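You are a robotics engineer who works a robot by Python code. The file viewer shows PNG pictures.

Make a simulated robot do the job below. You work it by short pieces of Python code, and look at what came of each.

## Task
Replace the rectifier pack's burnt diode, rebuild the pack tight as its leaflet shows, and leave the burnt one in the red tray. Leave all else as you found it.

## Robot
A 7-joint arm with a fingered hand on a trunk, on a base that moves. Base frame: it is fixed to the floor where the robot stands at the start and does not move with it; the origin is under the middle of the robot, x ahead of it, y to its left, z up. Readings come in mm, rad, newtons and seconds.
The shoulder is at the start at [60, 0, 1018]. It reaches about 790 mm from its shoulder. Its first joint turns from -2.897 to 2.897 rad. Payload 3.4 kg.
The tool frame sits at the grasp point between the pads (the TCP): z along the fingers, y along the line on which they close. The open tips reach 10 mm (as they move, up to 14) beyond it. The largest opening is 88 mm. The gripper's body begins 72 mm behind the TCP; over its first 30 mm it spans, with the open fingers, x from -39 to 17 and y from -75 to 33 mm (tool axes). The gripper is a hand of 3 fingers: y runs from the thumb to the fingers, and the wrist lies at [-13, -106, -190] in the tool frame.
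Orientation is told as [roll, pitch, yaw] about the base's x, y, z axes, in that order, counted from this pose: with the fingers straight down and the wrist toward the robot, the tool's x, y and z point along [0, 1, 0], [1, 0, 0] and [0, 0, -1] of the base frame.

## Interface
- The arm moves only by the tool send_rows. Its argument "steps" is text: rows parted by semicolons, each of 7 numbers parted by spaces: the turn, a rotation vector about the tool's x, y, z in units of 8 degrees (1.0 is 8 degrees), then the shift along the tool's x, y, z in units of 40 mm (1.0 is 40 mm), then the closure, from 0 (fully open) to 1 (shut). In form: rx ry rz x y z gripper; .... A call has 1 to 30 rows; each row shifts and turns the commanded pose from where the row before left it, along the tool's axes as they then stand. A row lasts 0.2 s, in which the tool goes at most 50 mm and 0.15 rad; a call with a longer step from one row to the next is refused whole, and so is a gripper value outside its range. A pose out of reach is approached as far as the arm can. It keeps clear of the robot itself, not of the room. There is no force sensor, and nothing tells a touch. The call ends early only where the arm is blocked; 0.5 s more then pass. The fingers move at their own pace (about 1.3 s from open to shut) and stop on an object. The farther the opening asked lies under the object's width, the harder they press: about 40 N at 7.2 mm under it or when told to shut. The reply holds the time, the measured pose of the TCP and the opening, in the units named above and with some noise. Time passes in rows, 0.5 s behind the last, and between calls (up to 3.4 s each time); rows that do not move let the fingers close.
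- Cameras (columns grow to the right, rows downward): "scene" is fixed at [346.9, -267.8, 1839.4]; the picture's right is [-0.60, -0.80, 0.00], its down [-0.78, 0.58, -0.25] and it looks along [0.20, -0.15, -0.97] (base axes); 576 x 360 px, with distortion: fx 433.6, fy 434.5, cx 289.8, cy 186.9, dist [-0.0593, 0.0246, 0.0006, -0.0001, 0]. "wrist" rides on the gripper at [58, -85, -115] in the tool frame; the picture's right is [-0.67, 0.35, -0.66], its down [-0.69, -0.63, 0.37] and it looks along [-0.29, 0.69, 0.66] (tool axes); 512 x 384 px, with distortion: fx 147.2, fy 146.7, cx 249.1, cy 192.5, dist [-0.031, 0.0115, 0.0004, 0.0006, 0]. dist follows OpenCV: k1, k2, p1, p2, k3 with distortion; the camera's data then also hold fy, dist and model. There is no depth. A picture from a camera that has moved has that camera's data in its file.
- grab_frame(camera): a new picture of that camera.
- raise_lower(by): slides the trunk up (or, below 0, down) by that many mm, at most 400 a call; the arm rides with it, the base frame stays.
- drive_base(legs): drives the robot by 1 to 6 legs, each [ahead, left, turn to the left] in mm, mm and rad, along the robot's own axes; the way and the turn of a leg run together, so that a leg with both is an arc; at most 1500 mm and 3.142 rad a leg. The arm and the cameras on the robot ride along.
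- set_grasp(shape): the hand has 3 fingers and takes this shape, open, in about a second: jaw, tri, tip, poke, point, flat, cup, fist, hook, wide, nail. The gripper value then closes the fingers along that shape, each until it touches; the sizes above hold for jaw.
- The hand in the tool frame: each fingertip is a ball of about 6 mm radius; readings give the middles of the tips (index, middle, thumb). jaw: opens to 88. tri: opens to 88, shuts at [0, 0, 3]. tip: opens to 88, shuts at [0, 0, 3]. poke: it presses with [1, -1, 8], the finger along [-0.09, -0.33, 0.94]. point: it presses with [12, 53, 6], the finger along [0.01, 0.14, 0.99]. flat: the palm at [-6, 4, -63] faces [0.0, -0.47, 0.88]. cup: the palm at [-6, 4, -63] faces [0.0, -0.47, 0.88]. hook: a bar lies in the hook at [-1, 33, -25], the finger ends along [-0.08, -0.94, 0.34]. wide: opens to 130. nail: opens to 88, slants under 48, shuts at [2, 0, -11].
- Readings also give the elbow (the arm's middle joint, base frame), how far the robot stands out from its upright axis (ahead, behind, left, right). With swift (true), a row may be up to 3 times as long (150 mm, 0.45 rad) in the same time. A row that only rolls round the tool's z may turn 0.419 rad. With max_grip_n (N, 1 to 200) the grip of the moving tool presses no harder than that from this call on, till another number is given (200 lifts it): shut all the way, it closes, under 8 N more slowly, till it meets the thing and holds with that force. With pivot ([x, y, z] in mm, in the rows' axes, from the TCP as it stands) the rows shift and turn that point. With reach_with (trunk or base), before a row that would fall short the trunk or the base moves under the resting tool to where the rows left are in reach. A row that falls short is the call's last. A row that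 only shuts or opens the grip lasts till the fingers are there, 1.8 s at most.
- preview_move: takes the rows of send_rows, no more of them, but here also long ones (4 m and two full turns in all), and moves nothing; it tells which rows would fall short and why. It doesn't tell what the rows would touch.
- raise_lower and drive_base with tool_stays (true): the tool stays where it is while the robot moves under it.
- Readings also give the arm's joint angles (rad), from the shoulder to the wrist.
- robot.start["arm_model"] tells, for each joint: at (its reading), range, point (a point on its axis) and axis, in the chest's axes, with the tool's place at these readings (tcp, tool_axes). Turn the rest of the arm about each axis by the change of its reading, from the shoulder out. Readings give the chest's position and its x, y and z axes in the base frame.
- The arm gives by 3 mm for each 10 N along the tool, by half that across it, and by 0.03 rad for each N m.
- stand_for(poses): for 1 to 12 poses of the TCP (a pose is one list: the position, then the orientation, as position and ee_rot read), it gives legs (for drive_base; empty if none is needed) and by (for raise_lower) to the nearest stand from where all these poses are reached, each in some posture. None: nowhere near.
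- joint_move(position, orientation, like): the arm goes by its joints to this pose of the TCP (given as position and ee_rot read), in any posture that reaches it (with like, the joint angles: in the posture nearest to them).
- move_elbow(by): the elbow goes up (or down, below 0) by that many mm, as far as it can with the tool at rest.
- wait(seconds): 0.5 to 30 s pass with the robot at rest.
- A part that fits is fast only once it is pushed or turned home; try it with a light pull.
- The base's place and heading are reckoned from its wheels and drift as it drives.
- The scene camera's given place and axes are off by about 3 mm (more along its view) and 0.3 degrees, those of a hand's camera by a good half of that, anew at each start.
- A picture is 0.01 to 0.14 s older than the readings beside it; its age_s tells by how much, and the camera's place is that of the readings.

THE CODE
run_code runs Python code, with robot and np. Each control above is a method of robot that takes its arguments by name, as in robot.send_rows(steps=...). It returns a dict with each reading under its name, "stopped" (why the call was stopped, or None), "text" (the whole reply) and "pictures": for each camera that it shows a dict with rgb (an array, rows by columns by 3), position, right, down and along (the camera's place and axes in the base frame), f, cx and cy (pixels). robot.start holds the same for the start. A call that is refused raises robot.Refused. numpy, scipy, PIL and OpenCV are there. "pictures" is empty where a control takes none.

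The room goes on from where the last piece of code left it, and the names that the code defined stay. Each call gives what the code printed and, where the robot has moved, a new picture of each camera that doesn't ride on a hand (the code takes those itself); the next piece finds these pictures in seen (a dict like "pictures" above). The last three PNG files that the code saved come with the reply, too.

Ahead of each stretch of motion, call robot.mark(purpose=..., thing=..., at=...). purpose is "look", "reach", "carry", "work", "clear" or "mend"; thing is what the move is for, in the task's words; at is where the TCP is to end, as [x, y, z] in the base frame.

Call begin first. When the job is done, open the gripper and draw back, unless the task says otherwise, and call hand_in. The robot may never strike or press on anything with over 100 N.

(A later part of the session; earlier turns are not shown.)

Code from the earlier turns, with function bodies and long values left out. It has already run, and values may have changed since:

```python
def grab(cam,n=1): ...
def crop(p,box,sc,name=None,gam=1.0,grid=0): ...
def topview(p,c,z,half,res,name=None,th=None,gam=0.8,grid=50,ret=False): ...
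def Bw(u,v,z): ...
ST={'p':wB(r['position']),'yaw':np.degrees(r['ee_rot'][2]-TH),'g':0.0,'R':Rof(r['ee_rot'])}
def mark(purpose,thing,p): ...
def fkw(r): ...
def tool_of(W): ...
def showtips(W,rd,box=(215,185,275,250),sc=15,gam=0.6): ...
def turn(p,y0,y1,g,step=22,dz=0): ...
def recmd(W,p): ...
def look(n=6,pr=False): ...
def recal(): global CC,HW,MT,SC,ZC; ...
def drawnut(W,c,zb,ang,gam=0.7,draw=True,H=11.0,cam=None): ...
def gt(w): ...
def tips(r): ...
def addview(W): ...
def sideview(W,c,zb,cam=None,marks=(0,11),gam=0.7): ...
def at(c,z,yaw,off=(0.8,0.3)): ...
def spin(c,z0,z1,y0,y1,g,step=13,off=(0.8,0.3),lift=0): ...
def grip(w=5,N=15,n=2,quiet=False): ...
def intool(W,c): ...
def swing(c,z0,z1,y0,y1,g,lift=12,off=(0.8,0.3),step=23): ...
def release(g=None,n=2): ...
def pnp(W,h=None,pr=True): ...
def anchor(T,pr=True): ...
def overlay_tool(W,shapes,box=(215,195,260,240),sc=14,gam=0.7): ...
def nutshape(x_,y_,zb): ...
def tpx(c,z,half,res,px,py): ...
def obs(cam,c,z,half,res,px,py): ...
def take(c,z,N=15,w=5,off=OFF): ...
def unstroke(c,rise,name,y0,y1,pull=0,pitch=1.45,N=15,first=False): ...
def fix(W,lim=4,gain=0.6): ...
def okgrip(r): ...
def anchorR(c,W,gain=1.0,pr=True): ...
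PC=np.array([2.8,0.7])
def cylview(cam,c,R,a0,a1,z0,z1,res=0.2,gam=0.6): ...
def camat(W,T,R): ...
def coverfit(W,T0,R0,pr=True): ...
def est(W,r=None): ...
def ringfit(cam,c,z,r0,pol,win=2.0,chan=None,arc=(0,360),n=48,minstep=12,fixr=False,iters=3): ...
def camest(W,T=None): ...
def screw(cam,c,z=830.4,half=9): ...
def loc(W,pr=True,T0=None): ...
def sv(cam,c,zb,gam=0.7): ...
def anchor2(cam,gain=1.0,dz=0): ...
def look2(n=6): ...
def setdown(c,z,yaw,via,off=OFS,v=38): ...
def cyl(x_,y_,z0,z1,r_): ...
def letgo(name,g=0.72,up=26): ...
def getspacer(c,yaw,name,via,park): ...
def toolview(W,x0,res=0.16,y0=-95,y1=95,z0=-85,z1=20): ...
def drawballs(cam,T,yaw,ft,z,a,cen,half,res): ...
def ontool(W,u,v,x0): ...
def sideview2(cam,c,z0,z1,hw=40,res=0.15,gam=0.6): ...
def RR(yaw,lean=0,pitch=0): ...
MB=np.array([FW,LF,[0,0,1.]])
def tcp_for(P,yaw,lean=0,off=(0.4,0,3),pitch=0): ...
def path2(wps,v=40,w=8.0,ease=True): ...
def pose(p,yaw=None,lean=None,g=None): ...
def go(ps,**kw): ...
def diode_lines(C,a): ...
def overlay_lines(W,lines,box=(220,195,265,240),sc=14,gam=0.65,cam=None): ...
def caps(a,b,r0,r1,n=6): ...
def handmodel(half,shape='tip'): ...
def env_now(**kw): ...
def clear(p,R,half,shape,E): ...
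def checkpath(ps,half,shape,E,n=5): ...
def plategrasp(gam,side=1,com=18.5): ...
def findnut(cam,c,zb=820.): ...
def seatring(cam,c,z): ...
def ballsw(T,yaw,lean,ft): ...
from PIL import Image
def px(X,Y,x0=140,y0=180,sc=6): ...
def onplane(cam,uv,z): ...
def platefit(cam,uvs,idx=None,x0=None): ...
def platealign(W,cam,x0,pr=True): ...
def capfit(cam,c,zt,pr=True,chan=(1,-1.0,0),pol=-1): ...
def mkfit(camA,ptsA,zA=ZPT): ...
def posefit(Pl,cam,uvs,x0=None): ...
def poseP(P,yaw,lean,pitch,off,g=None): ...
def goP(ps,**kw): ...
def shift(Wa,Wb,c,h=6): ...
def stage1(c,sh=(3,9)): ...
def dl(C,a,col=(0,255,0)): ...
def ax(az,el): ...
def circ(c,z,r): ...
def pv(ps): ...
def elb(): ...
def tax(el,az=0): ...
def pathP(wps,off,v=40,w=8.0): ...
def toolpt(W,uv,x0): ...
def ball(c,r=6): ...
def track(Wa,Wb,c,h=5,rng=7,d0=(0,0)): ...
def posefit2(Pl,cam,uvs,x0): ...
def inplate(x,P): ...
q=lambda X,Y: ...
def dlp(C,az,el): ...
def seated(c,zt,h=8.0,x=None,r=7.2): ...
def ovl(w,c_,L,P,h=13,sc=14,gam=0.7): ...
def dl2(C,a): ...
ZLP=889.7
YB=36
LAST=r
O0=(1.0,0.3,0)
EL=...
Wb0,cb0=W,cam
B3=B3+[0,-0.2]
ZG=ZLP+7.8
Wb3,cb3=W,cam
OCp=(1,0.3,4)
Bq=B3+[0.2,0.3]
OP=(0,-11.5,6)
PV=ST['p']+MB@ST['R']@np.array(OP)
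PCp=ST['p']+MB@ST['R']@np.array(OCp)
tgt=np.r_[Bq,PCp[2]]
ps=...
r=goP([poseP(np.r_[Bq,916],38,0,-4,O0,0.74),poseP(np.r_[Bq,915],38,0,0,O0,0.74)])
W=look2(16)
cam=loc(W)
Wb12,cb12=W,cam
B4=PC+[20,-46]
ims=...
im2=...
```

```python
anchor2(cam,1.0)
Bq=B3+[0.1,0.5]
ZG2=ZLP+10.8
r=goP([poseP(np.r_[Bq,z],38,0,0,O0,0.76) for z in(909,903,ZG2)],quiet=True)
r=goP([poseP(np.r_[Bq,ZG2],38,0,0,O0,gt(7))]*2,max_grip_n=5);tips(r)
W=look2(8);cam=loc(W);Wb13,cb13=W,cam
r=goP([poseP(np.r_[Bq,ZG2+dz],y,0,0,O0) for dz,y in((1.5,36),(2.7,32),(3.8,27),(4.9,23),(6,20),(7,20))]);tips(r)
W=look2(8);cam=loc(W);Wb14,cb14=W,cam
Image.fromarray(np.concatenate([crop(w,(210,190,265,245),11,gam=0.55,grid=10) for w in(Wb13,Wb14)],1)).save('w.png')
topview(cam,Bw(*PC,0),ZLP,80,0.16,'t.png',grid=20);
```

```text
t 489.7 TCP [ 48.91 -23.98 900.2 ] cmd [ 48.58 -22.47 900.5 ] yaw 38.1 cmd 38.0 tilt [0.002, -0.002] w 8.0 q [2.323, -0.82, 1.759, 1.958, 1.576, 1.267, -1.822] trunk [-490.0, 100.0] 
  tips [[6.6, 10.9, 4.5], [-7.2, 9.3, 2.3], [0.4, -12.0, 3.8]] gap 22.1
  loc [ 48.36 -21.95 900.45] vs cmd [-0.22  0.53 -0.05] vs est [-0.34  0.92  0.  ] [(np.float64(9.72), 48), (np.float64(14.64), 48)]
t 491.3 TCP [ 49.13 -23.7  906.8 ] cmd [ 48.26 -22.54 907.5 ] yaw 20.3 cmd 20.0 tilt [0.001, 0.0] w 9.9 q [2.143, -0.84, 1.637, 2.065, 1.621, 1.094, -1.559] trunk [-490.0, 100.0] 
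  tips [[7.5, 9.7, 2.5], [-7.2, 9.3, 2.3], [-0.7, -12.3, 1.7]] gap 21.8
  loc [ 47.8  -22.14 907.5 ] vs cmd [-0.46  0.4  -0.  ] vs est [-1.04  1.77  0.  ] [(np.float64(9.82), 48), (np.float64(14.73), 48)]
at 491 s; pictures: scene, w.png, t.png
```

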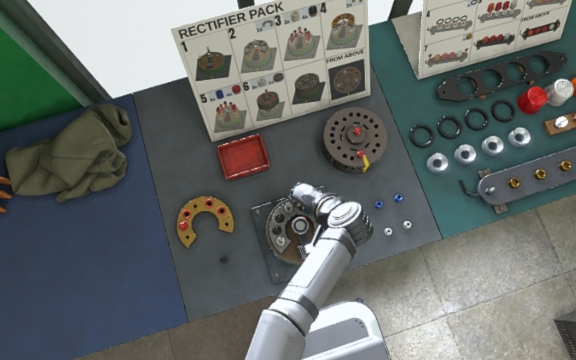

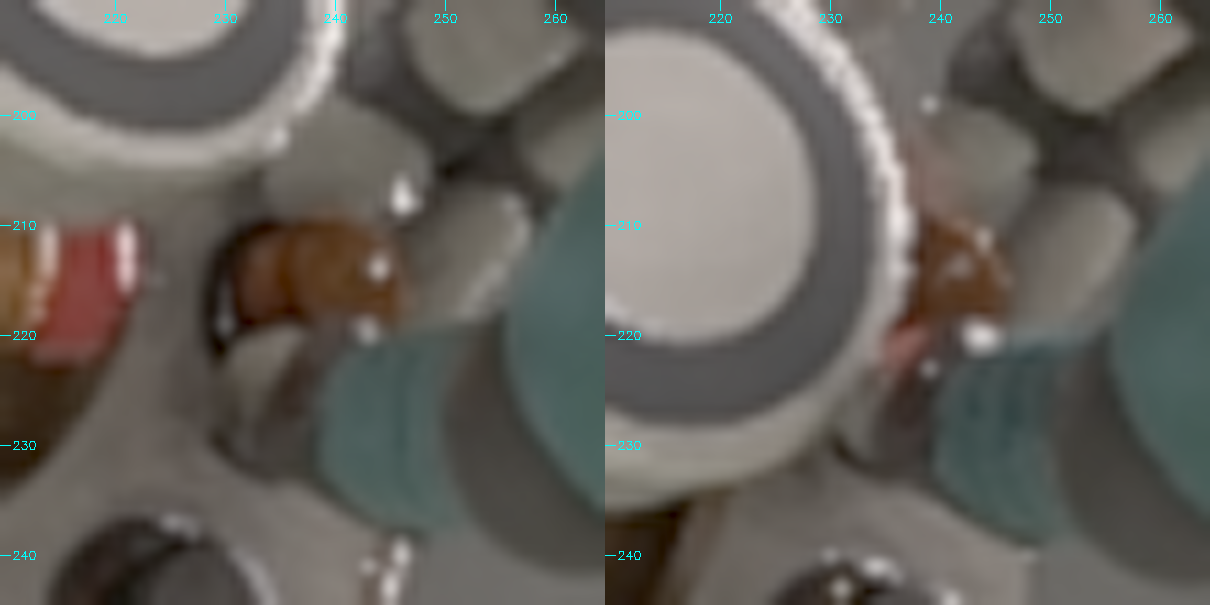

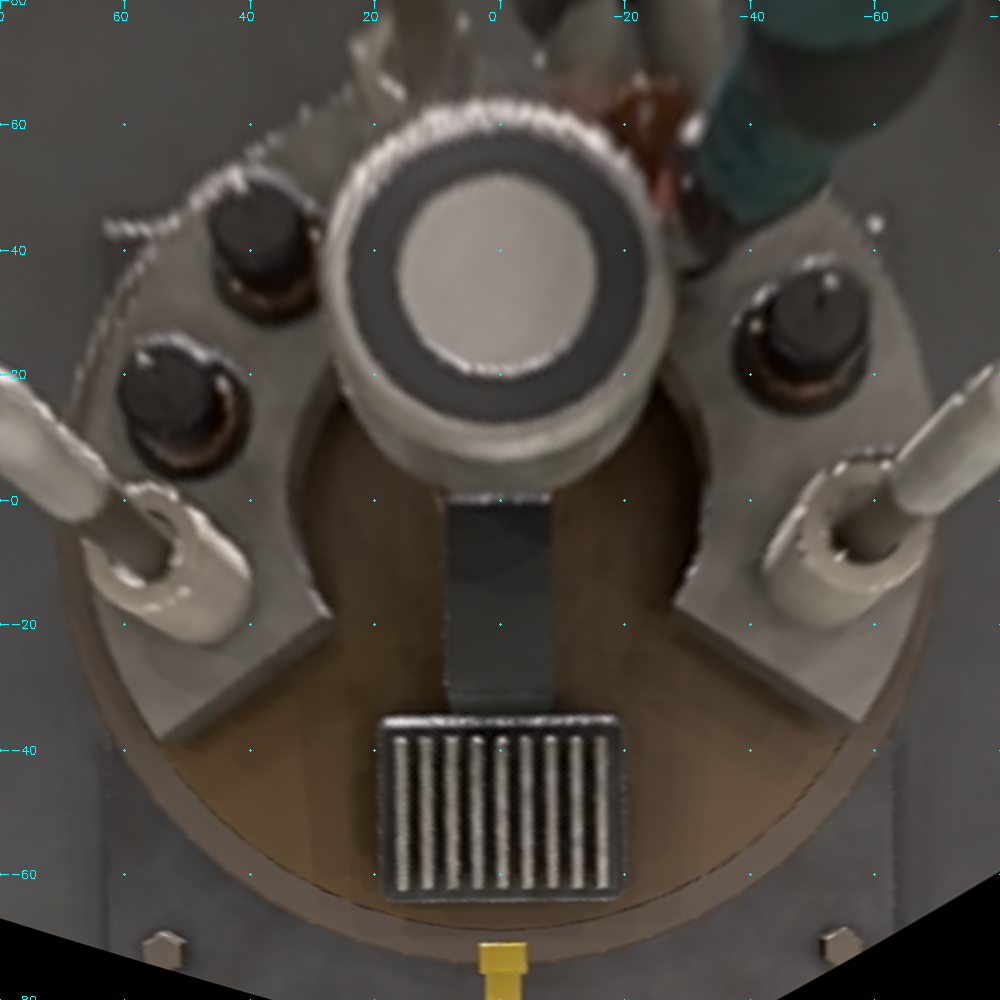

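```python
YB=36;OP=(0,-12,8)
def pry(pt=-16,N=14,first=None):
    z=ZG+0.8
    PV=np.r_[Bq,z]+MB@RR(YB)@(np.array(OP)-np.array(O0))
    r=goP([poseP(PV,YB,0,0,OP,gt(4))]*2,max_grip_n=N,quiet=True);tips(r)
    r=goP([poseP(PV,YB,0,pt*k,OP) for k in(0.2,0.5,0.8,1)]);tips(r)
    W=look2(8);cam=loc(W);return W,cam,PV
r=goP([poseP(np.r_[Bq,z],y,0,0,O0) for z,y in((905,25),(902,32),(900,36))],quiet=True)
Wb15,cb15,PV=pry()
Image.fromarray(np.concatenate([crop(w,(210,190,265,245),11,gam=0.55,grid=10) for w in(Wb3,Wb15)],1)).save('w.png')
topview(cb15,Bw(*PC,0),ZLP,80,0.16,'t.png',grid=20);
```

```text
tips [[7.5, 9.7, 2.5], [-8.2, 6.1, 2.5], [0.9, -10.9, 1.2]] gap 18.8
t 494.6 TCP [ 46.11 -25.38 900.8 ] cmd [ 46.39 -24.05 901.3 ] yaw 36.2 cmd 36.0 tilt [-0.002, -0.28] w 6.0 q [2.407, -0.721, 1.845, 2.131, 1.833, 1.307, -2.107] trunk [-490.0, 100.0] 
  tips [[7.8, 9.9, 2.4], [-8.7, 6.8, 2.8], [-0.7, -5.4, 0.8]] gap 13.8
  loc [ 44.11 -25.19 901.65] vs cmd [-2.27 -1.14  0.35] vs est [-2.22 -0.62  0.  ] [(np.float64(9.89), 48), (np.float64(14.7), 48)]
at 495 s; pictures: scene, w.png, t.png
```

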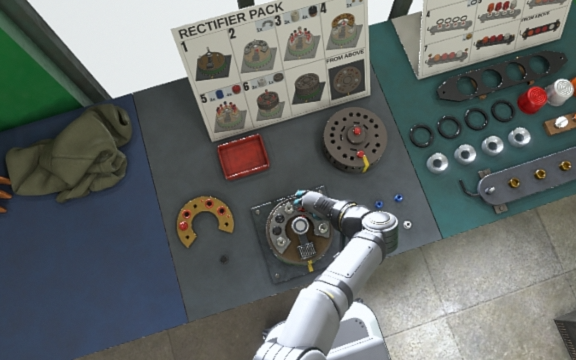

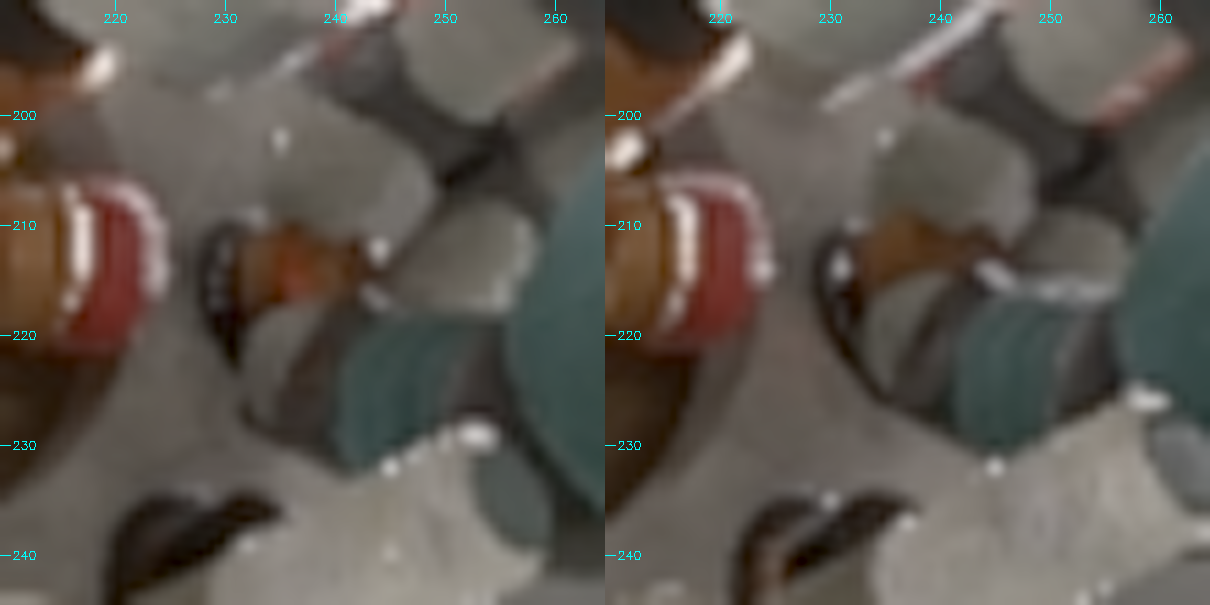

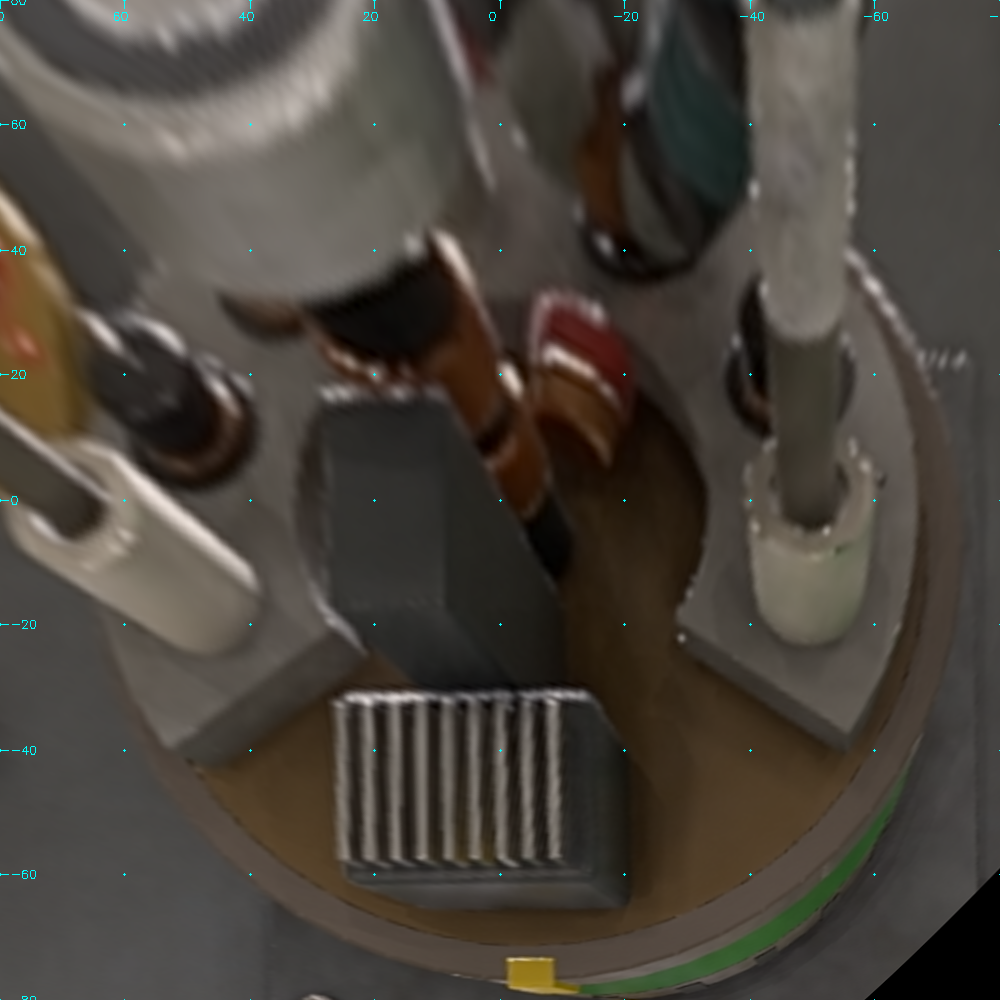

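```python
W=look2(20);cam=loc(W)
L=[(ball(c,6),(0,255,0)) for c in LAST['fingertips']]
Pt,Rt=tool_of(W);Rb=MB@ST['R']
totool=lambda P:(np.array(P)-cam['true'])@Rb
L+=[(totool(circ(Bq,ZLP,10.6)),(255,255,255))]
Image.fromarray(np.concatenate([overlay_lines(W,L,(222,198,258,236),17,0.5),crop(W,(222,198,258,236),17,gam=0.5)],1)).save('w.png')
print(ballsw(cam['true'],0,0,[[0,0,0]])+np.array(LAST['fingertips'])@Rb.T-np.r_[Bq,ZLP])
S=grab('scene',16);crop(S,(285,185,335,235),18,'s.png',gam=0.7);
```

```text
loc [ 44.1  -25.19 901.65] vs cmd [-2.29 -1.13  0.35] vs est [-2.24 -0.62  0.  ] [(np.float64(9.89), 48), (np.float64(14.71), 48)]
[[-0.46  8.61 12.37]
 [ 6.92 -6.43 11.13]
 [-7.71 -7.17  9.69]]
at 495 s; pictures: w.png, s.png
```

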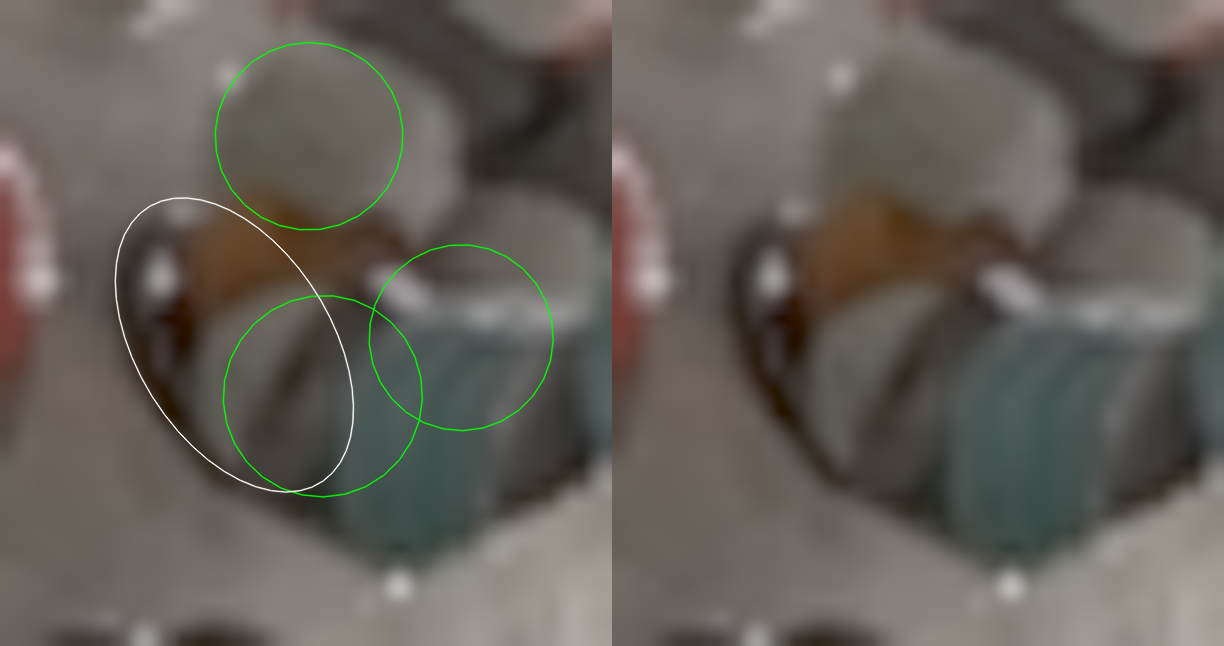

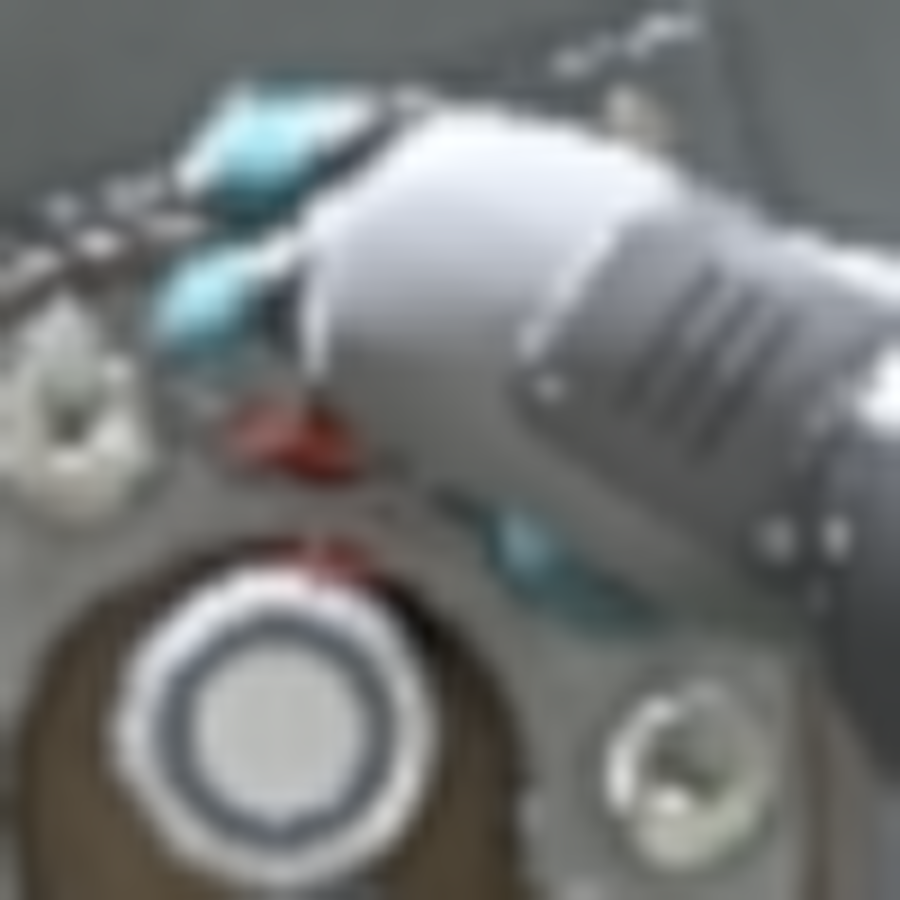

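```python
_hm=handmodel
def handmodel(half,shape='tip'):
    S=_hm(half,'tip' if shape=='nail' else shape)
    if shape in('tip','nail'): S['middle']=caps([-7.5,-3,-41],[-8.5,9,-23],6,6.5)+caps([-8.5,9,-23],[-10,28,-24],6.5,7)+caps([-10,28,-24],[-13,25,-65],7,8)
    if shape=='nail':
        h=half;T=np.array([1.2,-h,-11.7]);IP=np.array([1.5,-h-18.5,-17]);M=np.array([3,-33-0.35*h,-46])
        S['thumb']=caps(T,IP,5.8,7.3)+caps(IP,M,7.8,9.5);S['thenar']=caps(M,[3,-22,-62],10,17.5)
        S['index']=caps([1.6,h,-11],[2,h+14,-16],5.8,6.3)+caps([2,h+14,-16],[4,h+24,-32],6.3,7)+caps([4,h+24,-32],[10,22,-68],7,8)
    return S
EL['b4']=(PC+[20,-46],6.8,880,899.2);EL['b4pin']=(PC+[20,-46],1,880,904.5);EL['pit']=(PC+[21.5,-12],8,880,899)
ON=(1.4,-0.3,-11.3)
for yw,ln in((14,-6),(17,-6),(20,-6),(17,-3),(17,-9)):
    print(yw,ln);checkpath([poseP(np.r_[Bq,ZLP+z],yw,ln,0,ON) for z in(25,15,6.5)],17,'nail',EL,6)
mark('clear','burnt diode',np.r_[Bq,965])
P_=ST['p']+MB@ST['R']@np.array(O0)
r=goP([poseP(P_,YB,0,-16,O0,0.76)]*2,quiet=True)
ps=pathP([(np.r_[Bq,915],YB,0,-6,0.76,10),(np.r_[Bq+[3,-2],940],30,-2,0,0.76,25),(np.r_[Bq+[5,-4],964],17,-6,0,0.76,25)],O0)
checkpath(ps,17,'tri',EL,4)
r=goP(ps[:3],quiet=True);W=look2(12);cam=loc(W);Wb16,cb16=W,cam
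r=goP(ps[3:]);tips(r)
W=look2(12);cam=loc(W);Wb17,cb17=W,cam
Image.fromarray(np.concatenate([ovl(w,c_,[],np.r_[B3,ZLP+5],13,17,0.5) for w,c_ in((Wb12,cb12),(Wb16,cb16),(Wb17,cb17))],1)).save('w.png')
topview(cam,Bw(*PC,0),ZLP,80,0.16,'t.png',grid=20);
```

```text
14 -6
  clearance [(('index', 'low'), 0.4, 2), (('thumb', 'low'), 1.1, 2), (('thumb', 'pit'), 1.9, 2), (('thumb', 'b4'), 2.9, 2), (('thenar', 'bearing'), 4.3, 2), (('thumb', 'bearing'), 6.9, 1)]
17 -6
  clearance [(('index', 'low'), 0.4, 2), (('thumb', 'low'), 1.1, 2), (('thumb', 'b4'), 1.2, 2), (('thumb', 'pit'), 2.9, 2), (('thenar', 'bearing'), 5.8, 2), (('thumb', 'b4pin'), 6.5, 2)]
20 -6
  clearance [(('thumb', 'b4'), -0.5, 2), (('index', 'low'), 0.4, 2), (('thumb', 'low'), 1.1, 2), (('thumb', 'pit'), 4.0, 2), (('thumb', 'b4pin'), 4.7, 2), (('thenar', 'bearing'), 7.2, 2)]
17 -3
  clearance [(('index', 'low'), 0.4, 2), (('thumb', 'low'), 1.1, 2), (('thumb', 'b4'), 1.4, 2), (('thumb', 'pit'), 2.9, 2), (('thenar', 'bearing'), 3.6, 2), (('thumb', 'b4pin'), 6.8, 2)]
17 -9
  clearance [(('index', 'low'), 0.4, 2), (('thumb', 'b4'), 0.9, 2), (('thumb', 'low'), 1.1, 2), (('thumb', 'pit'), 3.0, 2), (('thumb', 'b4pin'), 5.9, 2), (('thenar', 'bearing'), 8.0, 2)]
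  clearance [(('thumb', 'b4'), 0.9, 0), (('thumb', 'b4pin'), 1.5, 0), (('thumb', 'low'), 1.9, 0), (('index', 'cB'), 3.6, 0)]
  loc [ 49.21 -23.04 928.33] vs cmd [-1.03  0.4  -0.2 ] vs est [-0.75  0.69  0.  ] [(np.float64(9.72), 48), (np.float64(14.64), 48)]
t 498.7 TCP [ 53.48 -28.33 962.7 ] cmd [ 53.2  -26.54 963.9 ] yaw 17.1 cmd 17.0 tilt [0.108, -0.003] w 21.6 q [2.173, -0.77, 1.552, 1.944, 1.485, 1.216, -1.349] trunk [-490.0, 100.0] 
  tips [[6.9, 15.6, 2.5], [-7.5, 16.7, 3.0], [0.2, -16.8, 3.1]] gap 33.0
  loc [ 53.28 -26.22 963.79] vs cmd [ 0.08  0.32 -0.11] vs est [-0.48  1.68  0.  ] [(np.float64(9.73), 48), (np.float64(14.8), 48)]
at 499 s; pictures: scene, w.png, t.png
```

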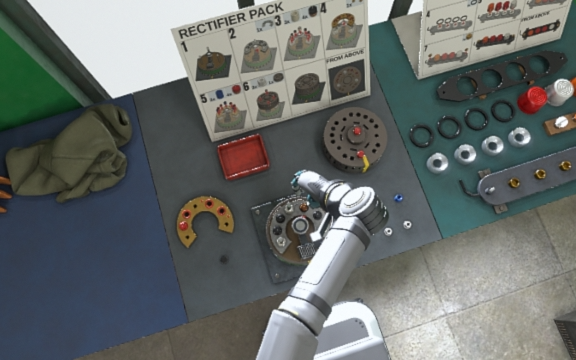

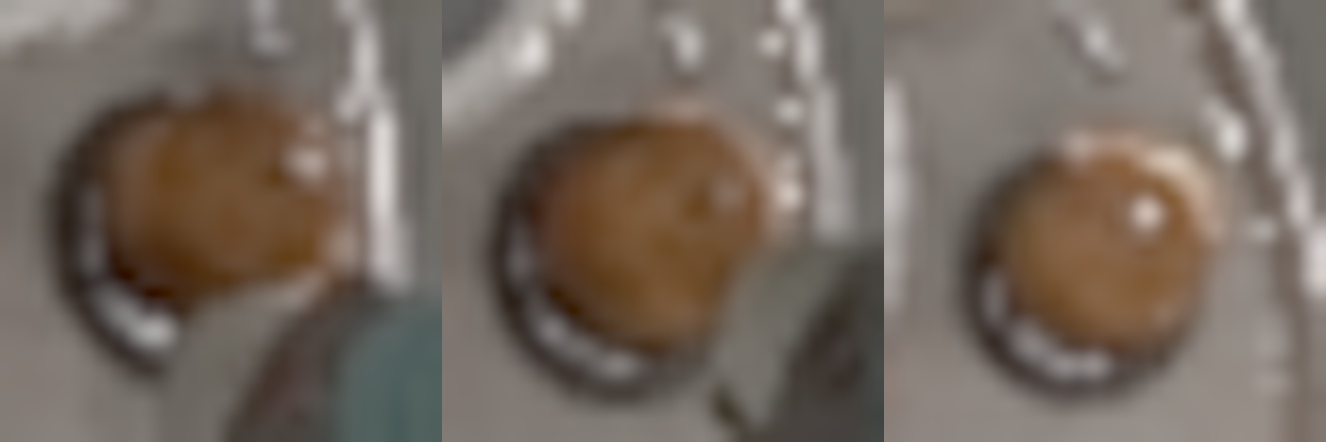

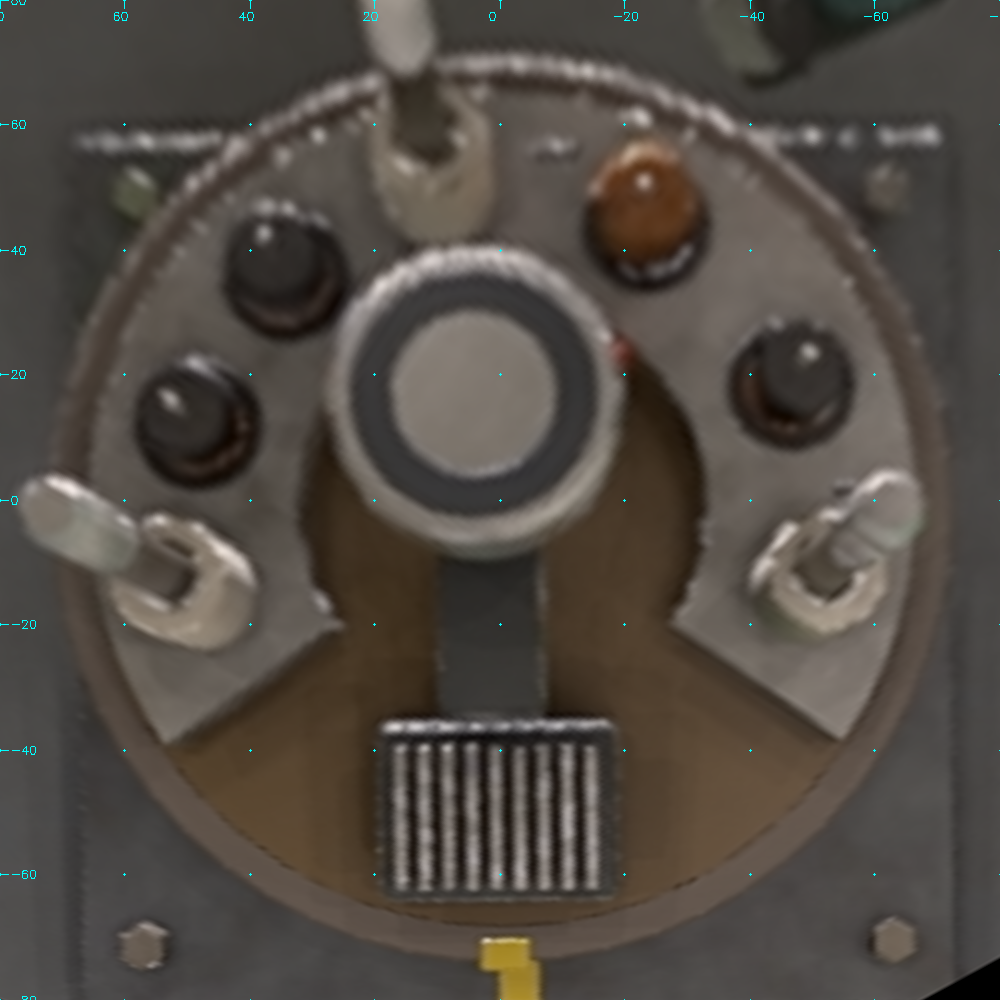

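```python
anchor2(cam,1.0)
Bq=PC+[44.2,-23.3];YN=16;LNn=-6
mark('reach','burnt diode',tcp_for(np.r_[Bq,ZLP+5],YN,LNn,ON))
r=robot.set_grasp(shape='nail');LAST=r;ST['g']=0
P_=ST['p']+MB@ST['R']@np.array(ON)
r=goP([poseP(P_,17,-6,0,ON,0.76)]*2,max_grip_n=10,quiet=True);tips(r)
ps=pathP([(np.r_[Bq+[3,-3],945],YN,LNn,0,0.76,20),(np.r_[Bq,915],YN,LNn,0,0.76,15),(np.r_[Bq,ZLP+12],YN,LNn,0,0.76,8)],ON)
print(pv(ps));checkpath(ps,17,'nail',EL,5)
r=goP(ps);tips(r);print(r['width'])
W=look2(8);cam=loc(W);Wb18,cb18=W,cam
crop(W,(200,170,290,260),11,'w.png',gam=0.6)
S=grab('scene',12);crop(S,(275,175,345,245),13,'s.png',gam=0.7);
```

```text
tips [[1.3, 15.7, -10.9], [-7.3, -2.9, -39.9], [1.4, -18.4, -11.8]] gap 24.8
every row is in reach
  clearance [(('thumb', 'b4'), 3.4, 6), (('thumb', 'pit'), 4.2, 6), (('index', 'low'), 5.9, 6), (('thumb', 'low'), 6.6, 6), (('thenar', 'bearing'), 6.6, 6)]
t 503.5 TCP [ 48.11 -23.52 889.7 ] cmd [ 47.35 -22.72 890.32] yaw 16.3 cmd 16.0 tilt [0.106, -0.006] w 21.9 q [2.229, -0.838, 1.724, 2.068, 1.674, 1.112, -1.518] trunk [-490.0, 100.0] 
  tips [[1.3, 16.9, -11.5], [-7.3, -2.9, -39.9], [0.7, -16.8, -12.4]] gap 23.8
21.9
  loc [ 47.46 -22.12 890.04] vs cmd [ 0.12  0.6  -0.27] vs est [-0.74  1.43  0.  ] [(np.float64(9.88), 48), (np.float64(14.69), 48)]
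at 503 s; pictures: scene, w.png, s.png
```

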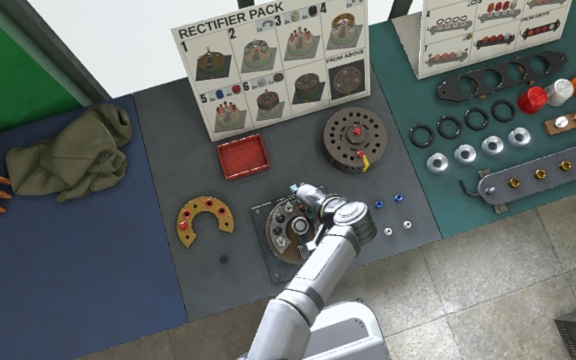

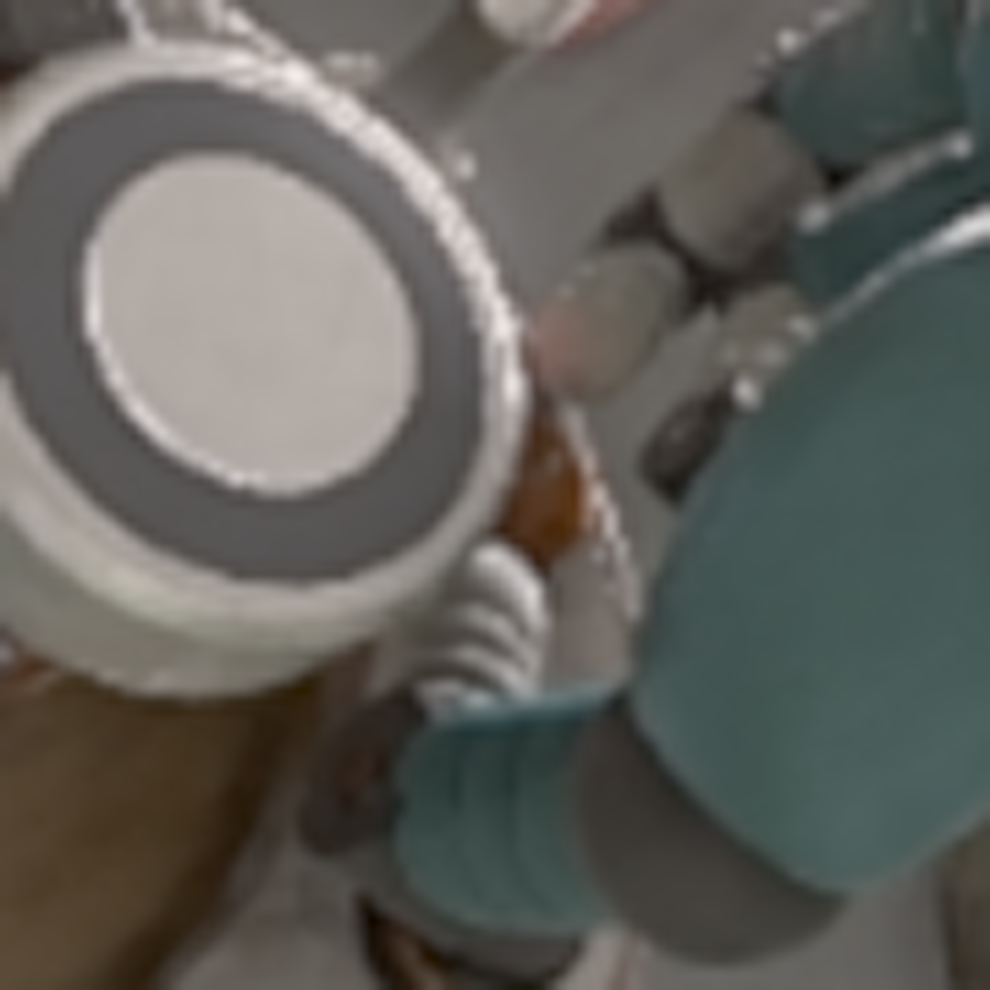

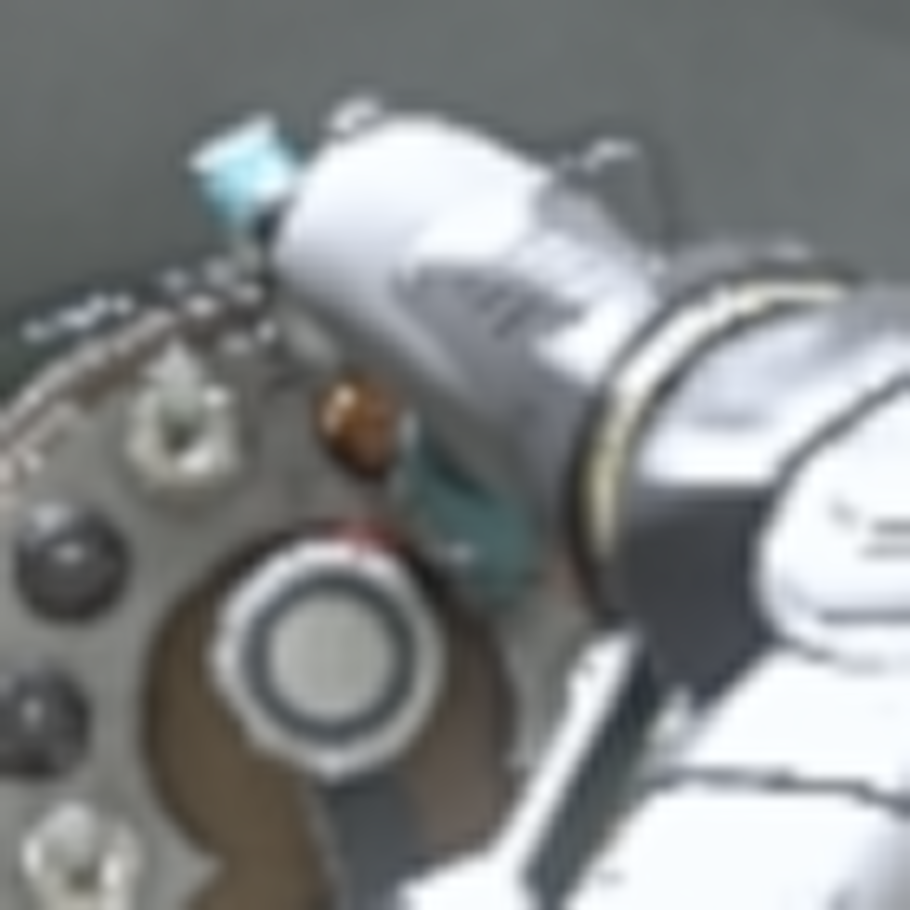

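```python
anchor2(cam,0.9)
PN=np.r_[Bq,ZLP+4.2]
r=goP([poseP(PN+[0,0,dz],YN,LNn,0,ON,0.76) for dz in(4.5,1.5,0)]);tips(r)
mark('work','burnt diode',ST['p'])
r=goP([poseP(PN,YN,LNn,0,ON,1.0)]*3,max_grip_n=10);tips(r)
W=look2(8);cam=loc(W);Wb19,cb19=W,cam
crop(W,(200,170,290,260),11,'w.png',gam=0.6)
S=grab('scene',12);crop(S,(275,175,345,245),13,'s.png',gam=0.7);
```

```text
t 504.2 TCP [ 47.77 -23.74 883.  ] cmd [ 47.35 -22.72 882.52] yaw 16.1 cmd 16.0 tilt [0.104, -0.005] w 22.3 q [2.236, -0.843, 1.737, 2.073, 1.688, 1.107, -1.534] trunk [-490.0, 100.0] 
  tips [[1.3, 16.9, -11.5], [-7.3, -2.9, -39.9], [1.9, -17.9, -12.6]] gap 24.9
t 505.4 TCP [ 47.94 -24.53 883.7 ] cmd [ 47.35 -22.72 882.52] yaw 16.1 cmd 16.0 tilt [0.104, -0.005] w 12.4 q [2.238, -0.843, 1.738, 2.073, 1.689, 1.107, -1.536] trunk [-490.0, 100.0] 
  tips [[2.9, 10.2, -11.3], [-8.0, -2.9, -42.2], [2.1, -13.2, -12.8]] gap 16.8
  loc [ 47.4  -22.9  883.88] vs cmd [ 0.05 -0.18  1.37] vs est [-0.15  1.87  0.  ] [(np.float64(9.78), 48), (np.float64(14.47), 48)]
at 505 s; pictures: scene, w.png, s.png
```

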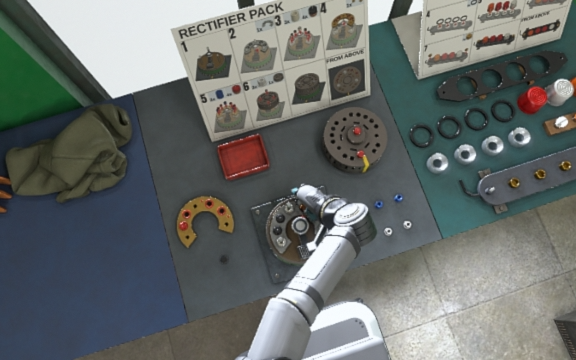

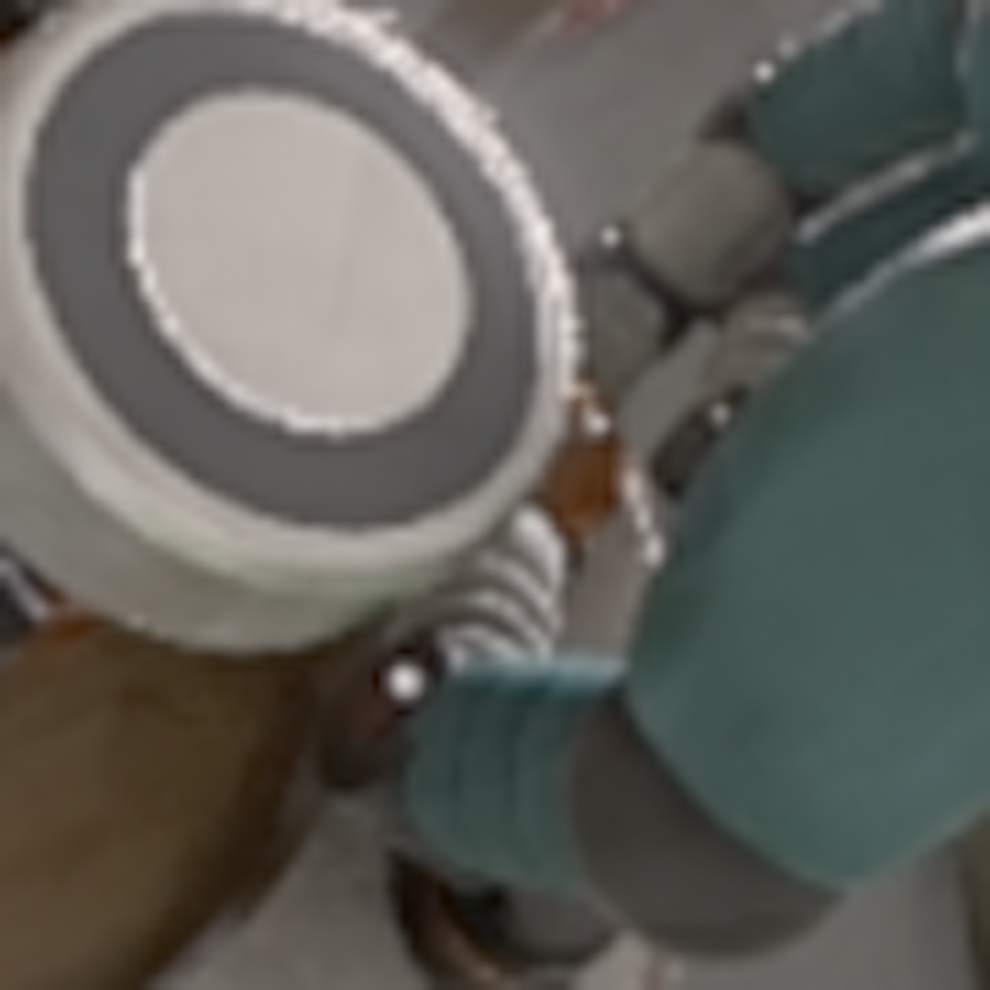

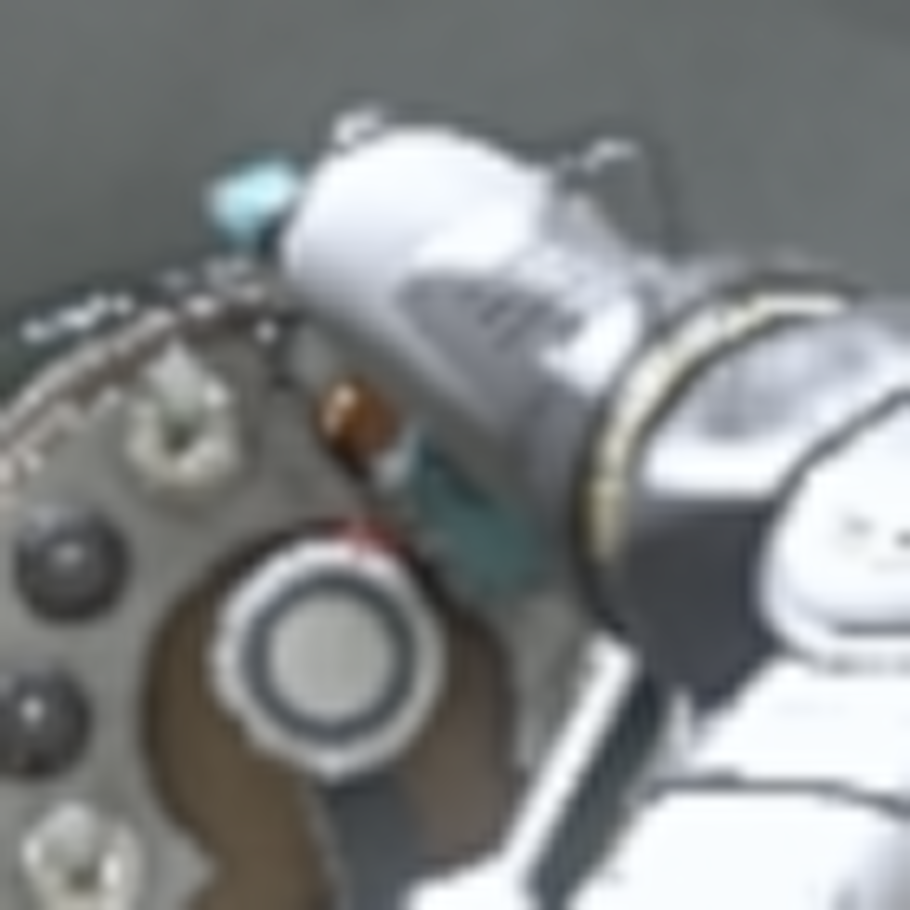

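```python
OK_=(1.5,-15,-6.5);PV=ST['p']+MB@ST['R']@np.array(OK_)
OK2=(1.5,-31,-9.5)
ps=[poseP(PV,YN,LNn,pt,OK_) for pt in(-3,-7,-11)]
PV2=ps[-1][0]+MB@ps[-1][3]@np.array(OK2);ps+=[poseP(PV2,YN,LNn,pt,OK2) for pt in(-14,-17,-19)]
print(pv(ps));checkpath(ps,12,'nail',EL,8)
r=goP(ps,max_grip_n=12);tips(r)
W=look2(8);cam=loc(W);Wb20,cb20=W,cam
crop(W,(200,170,290,260),11,'w.png',gam=0.6)
S=grab('scene',12);crop(S,(275,175,345,245),13,'s.png',gam=0.7);
```

```text
every row is in reach
  clearance [(('thumb', 'low'), -1.3, 5), (('wrist', 'studR'), -1.1, 5), (('index', 'low'), -0.5, 0), (('thumb', 'b4'), 0.2, 0), (('thenar', 'studR'), 1.3, 5), (('thumb', 'studR'), 1.8, 5), (('thenar', 'bearing'), 2.5, 4), (('thumb', 'pit'), 3.0, 2)]
t 507.0 TCP [ 48.31 -24.09 889.9 ] cmd [ 48.64 -23.16 889.98] yaw 14.0 cmd 16.0 tilt [0.111, -0.329] w 8.7 q [2.244, -0.752, 1.789, 2.292, 2.108, 1.141, -1.941] trunk [-490.0, 100.0] 
  tips [[3.7, 9.8, -10.2], [-7.2, -3.4, -47.7], [3.6, -12.2, -13.0]] gap 15.4
no ring
  loc [ 48.51 -23.68 891.3 ] vs cmd [-0.13 -0.51  1.32] vs est [0. 0. 0.] []
at 507 s; pictures: scene, w.png, s.png
```

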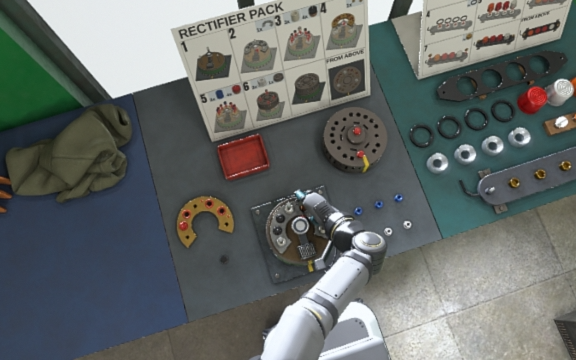

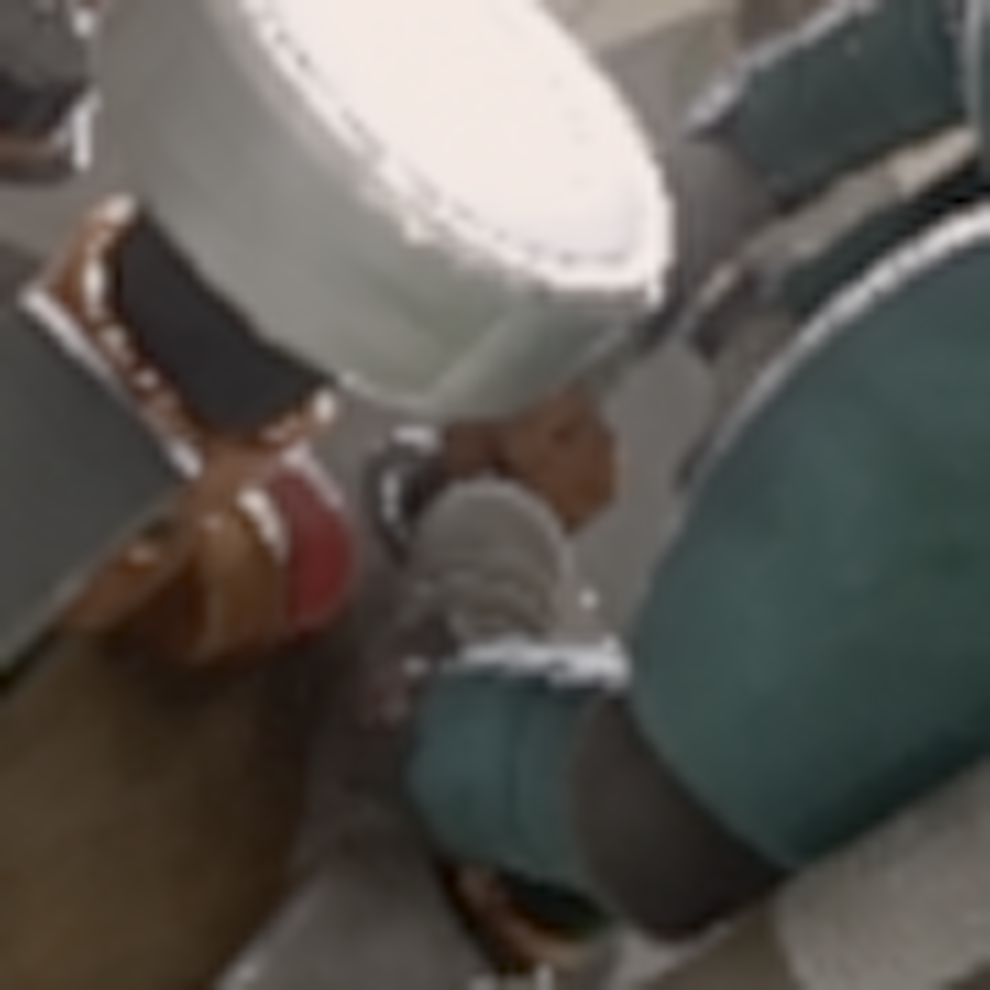

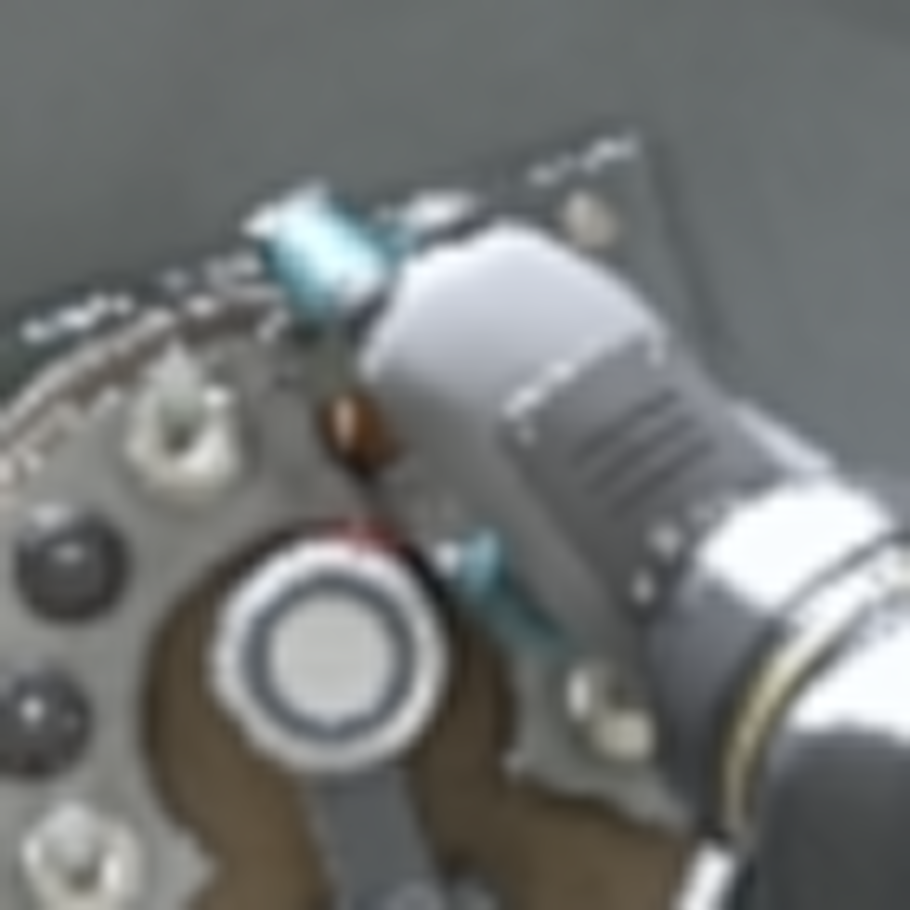

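```python
P_=ST['p']+MB@ST['R']@np.array(ON);print(P_)
mark('carry','burnt diode',(228,72,835))
ps=[poseP(P_+[k*3,-k*2,dz],YN,LNn,pt,ON) for dz,pt,k in((3,-18,0),(9,-15,0.1),(17,-11,0.4),(26,-7,1))]
checkpath(ps,12,'nail',EL,4)
r=goP(ps,max_grip_n=6);tips(r)
W=look2(6);cam=loc(W);Wb21,cb21=W,cam
crop(W,(200,170,290,260),11,'w.png',gam=0.6);
```

```text
[ 44.76 -23.98 900.65]
  clearance [(('thumb', 'b4'), 0.8, 0), (('thenar', 'studR'), 1.6, 0), (('thumb', 'studR'), 2.1, 0), (('thumb', 'low'), 2.3, 0)]
t 508.3 TCP [ 49.04 -27.43 914.1 ] cmd [ 49.43 -25.73 915.39] yaw 15.4 cmd 16.0 tilt [0.109, -0.119] w 10.4 q [2.19, -0.752, 1.669, 2.128, 1.73, 1.098, -1.604] trunk [-490.0, 100.0] 
  tips [[2.4, 10.0, -10.4], [-6.8, -2.9, -46.3], [2.4, -13.4, -12.2]] gap 16.9
  loc [ 49.5  -26.53 914.61] vs cmd [ 0.07 -0.79 -0.78] vs est [-0.3   1.63  0.  ] [(np.float64(9.71), 48), (np.float64(14.53), 48)]
at 508 s; pictures: scene, w.png
```

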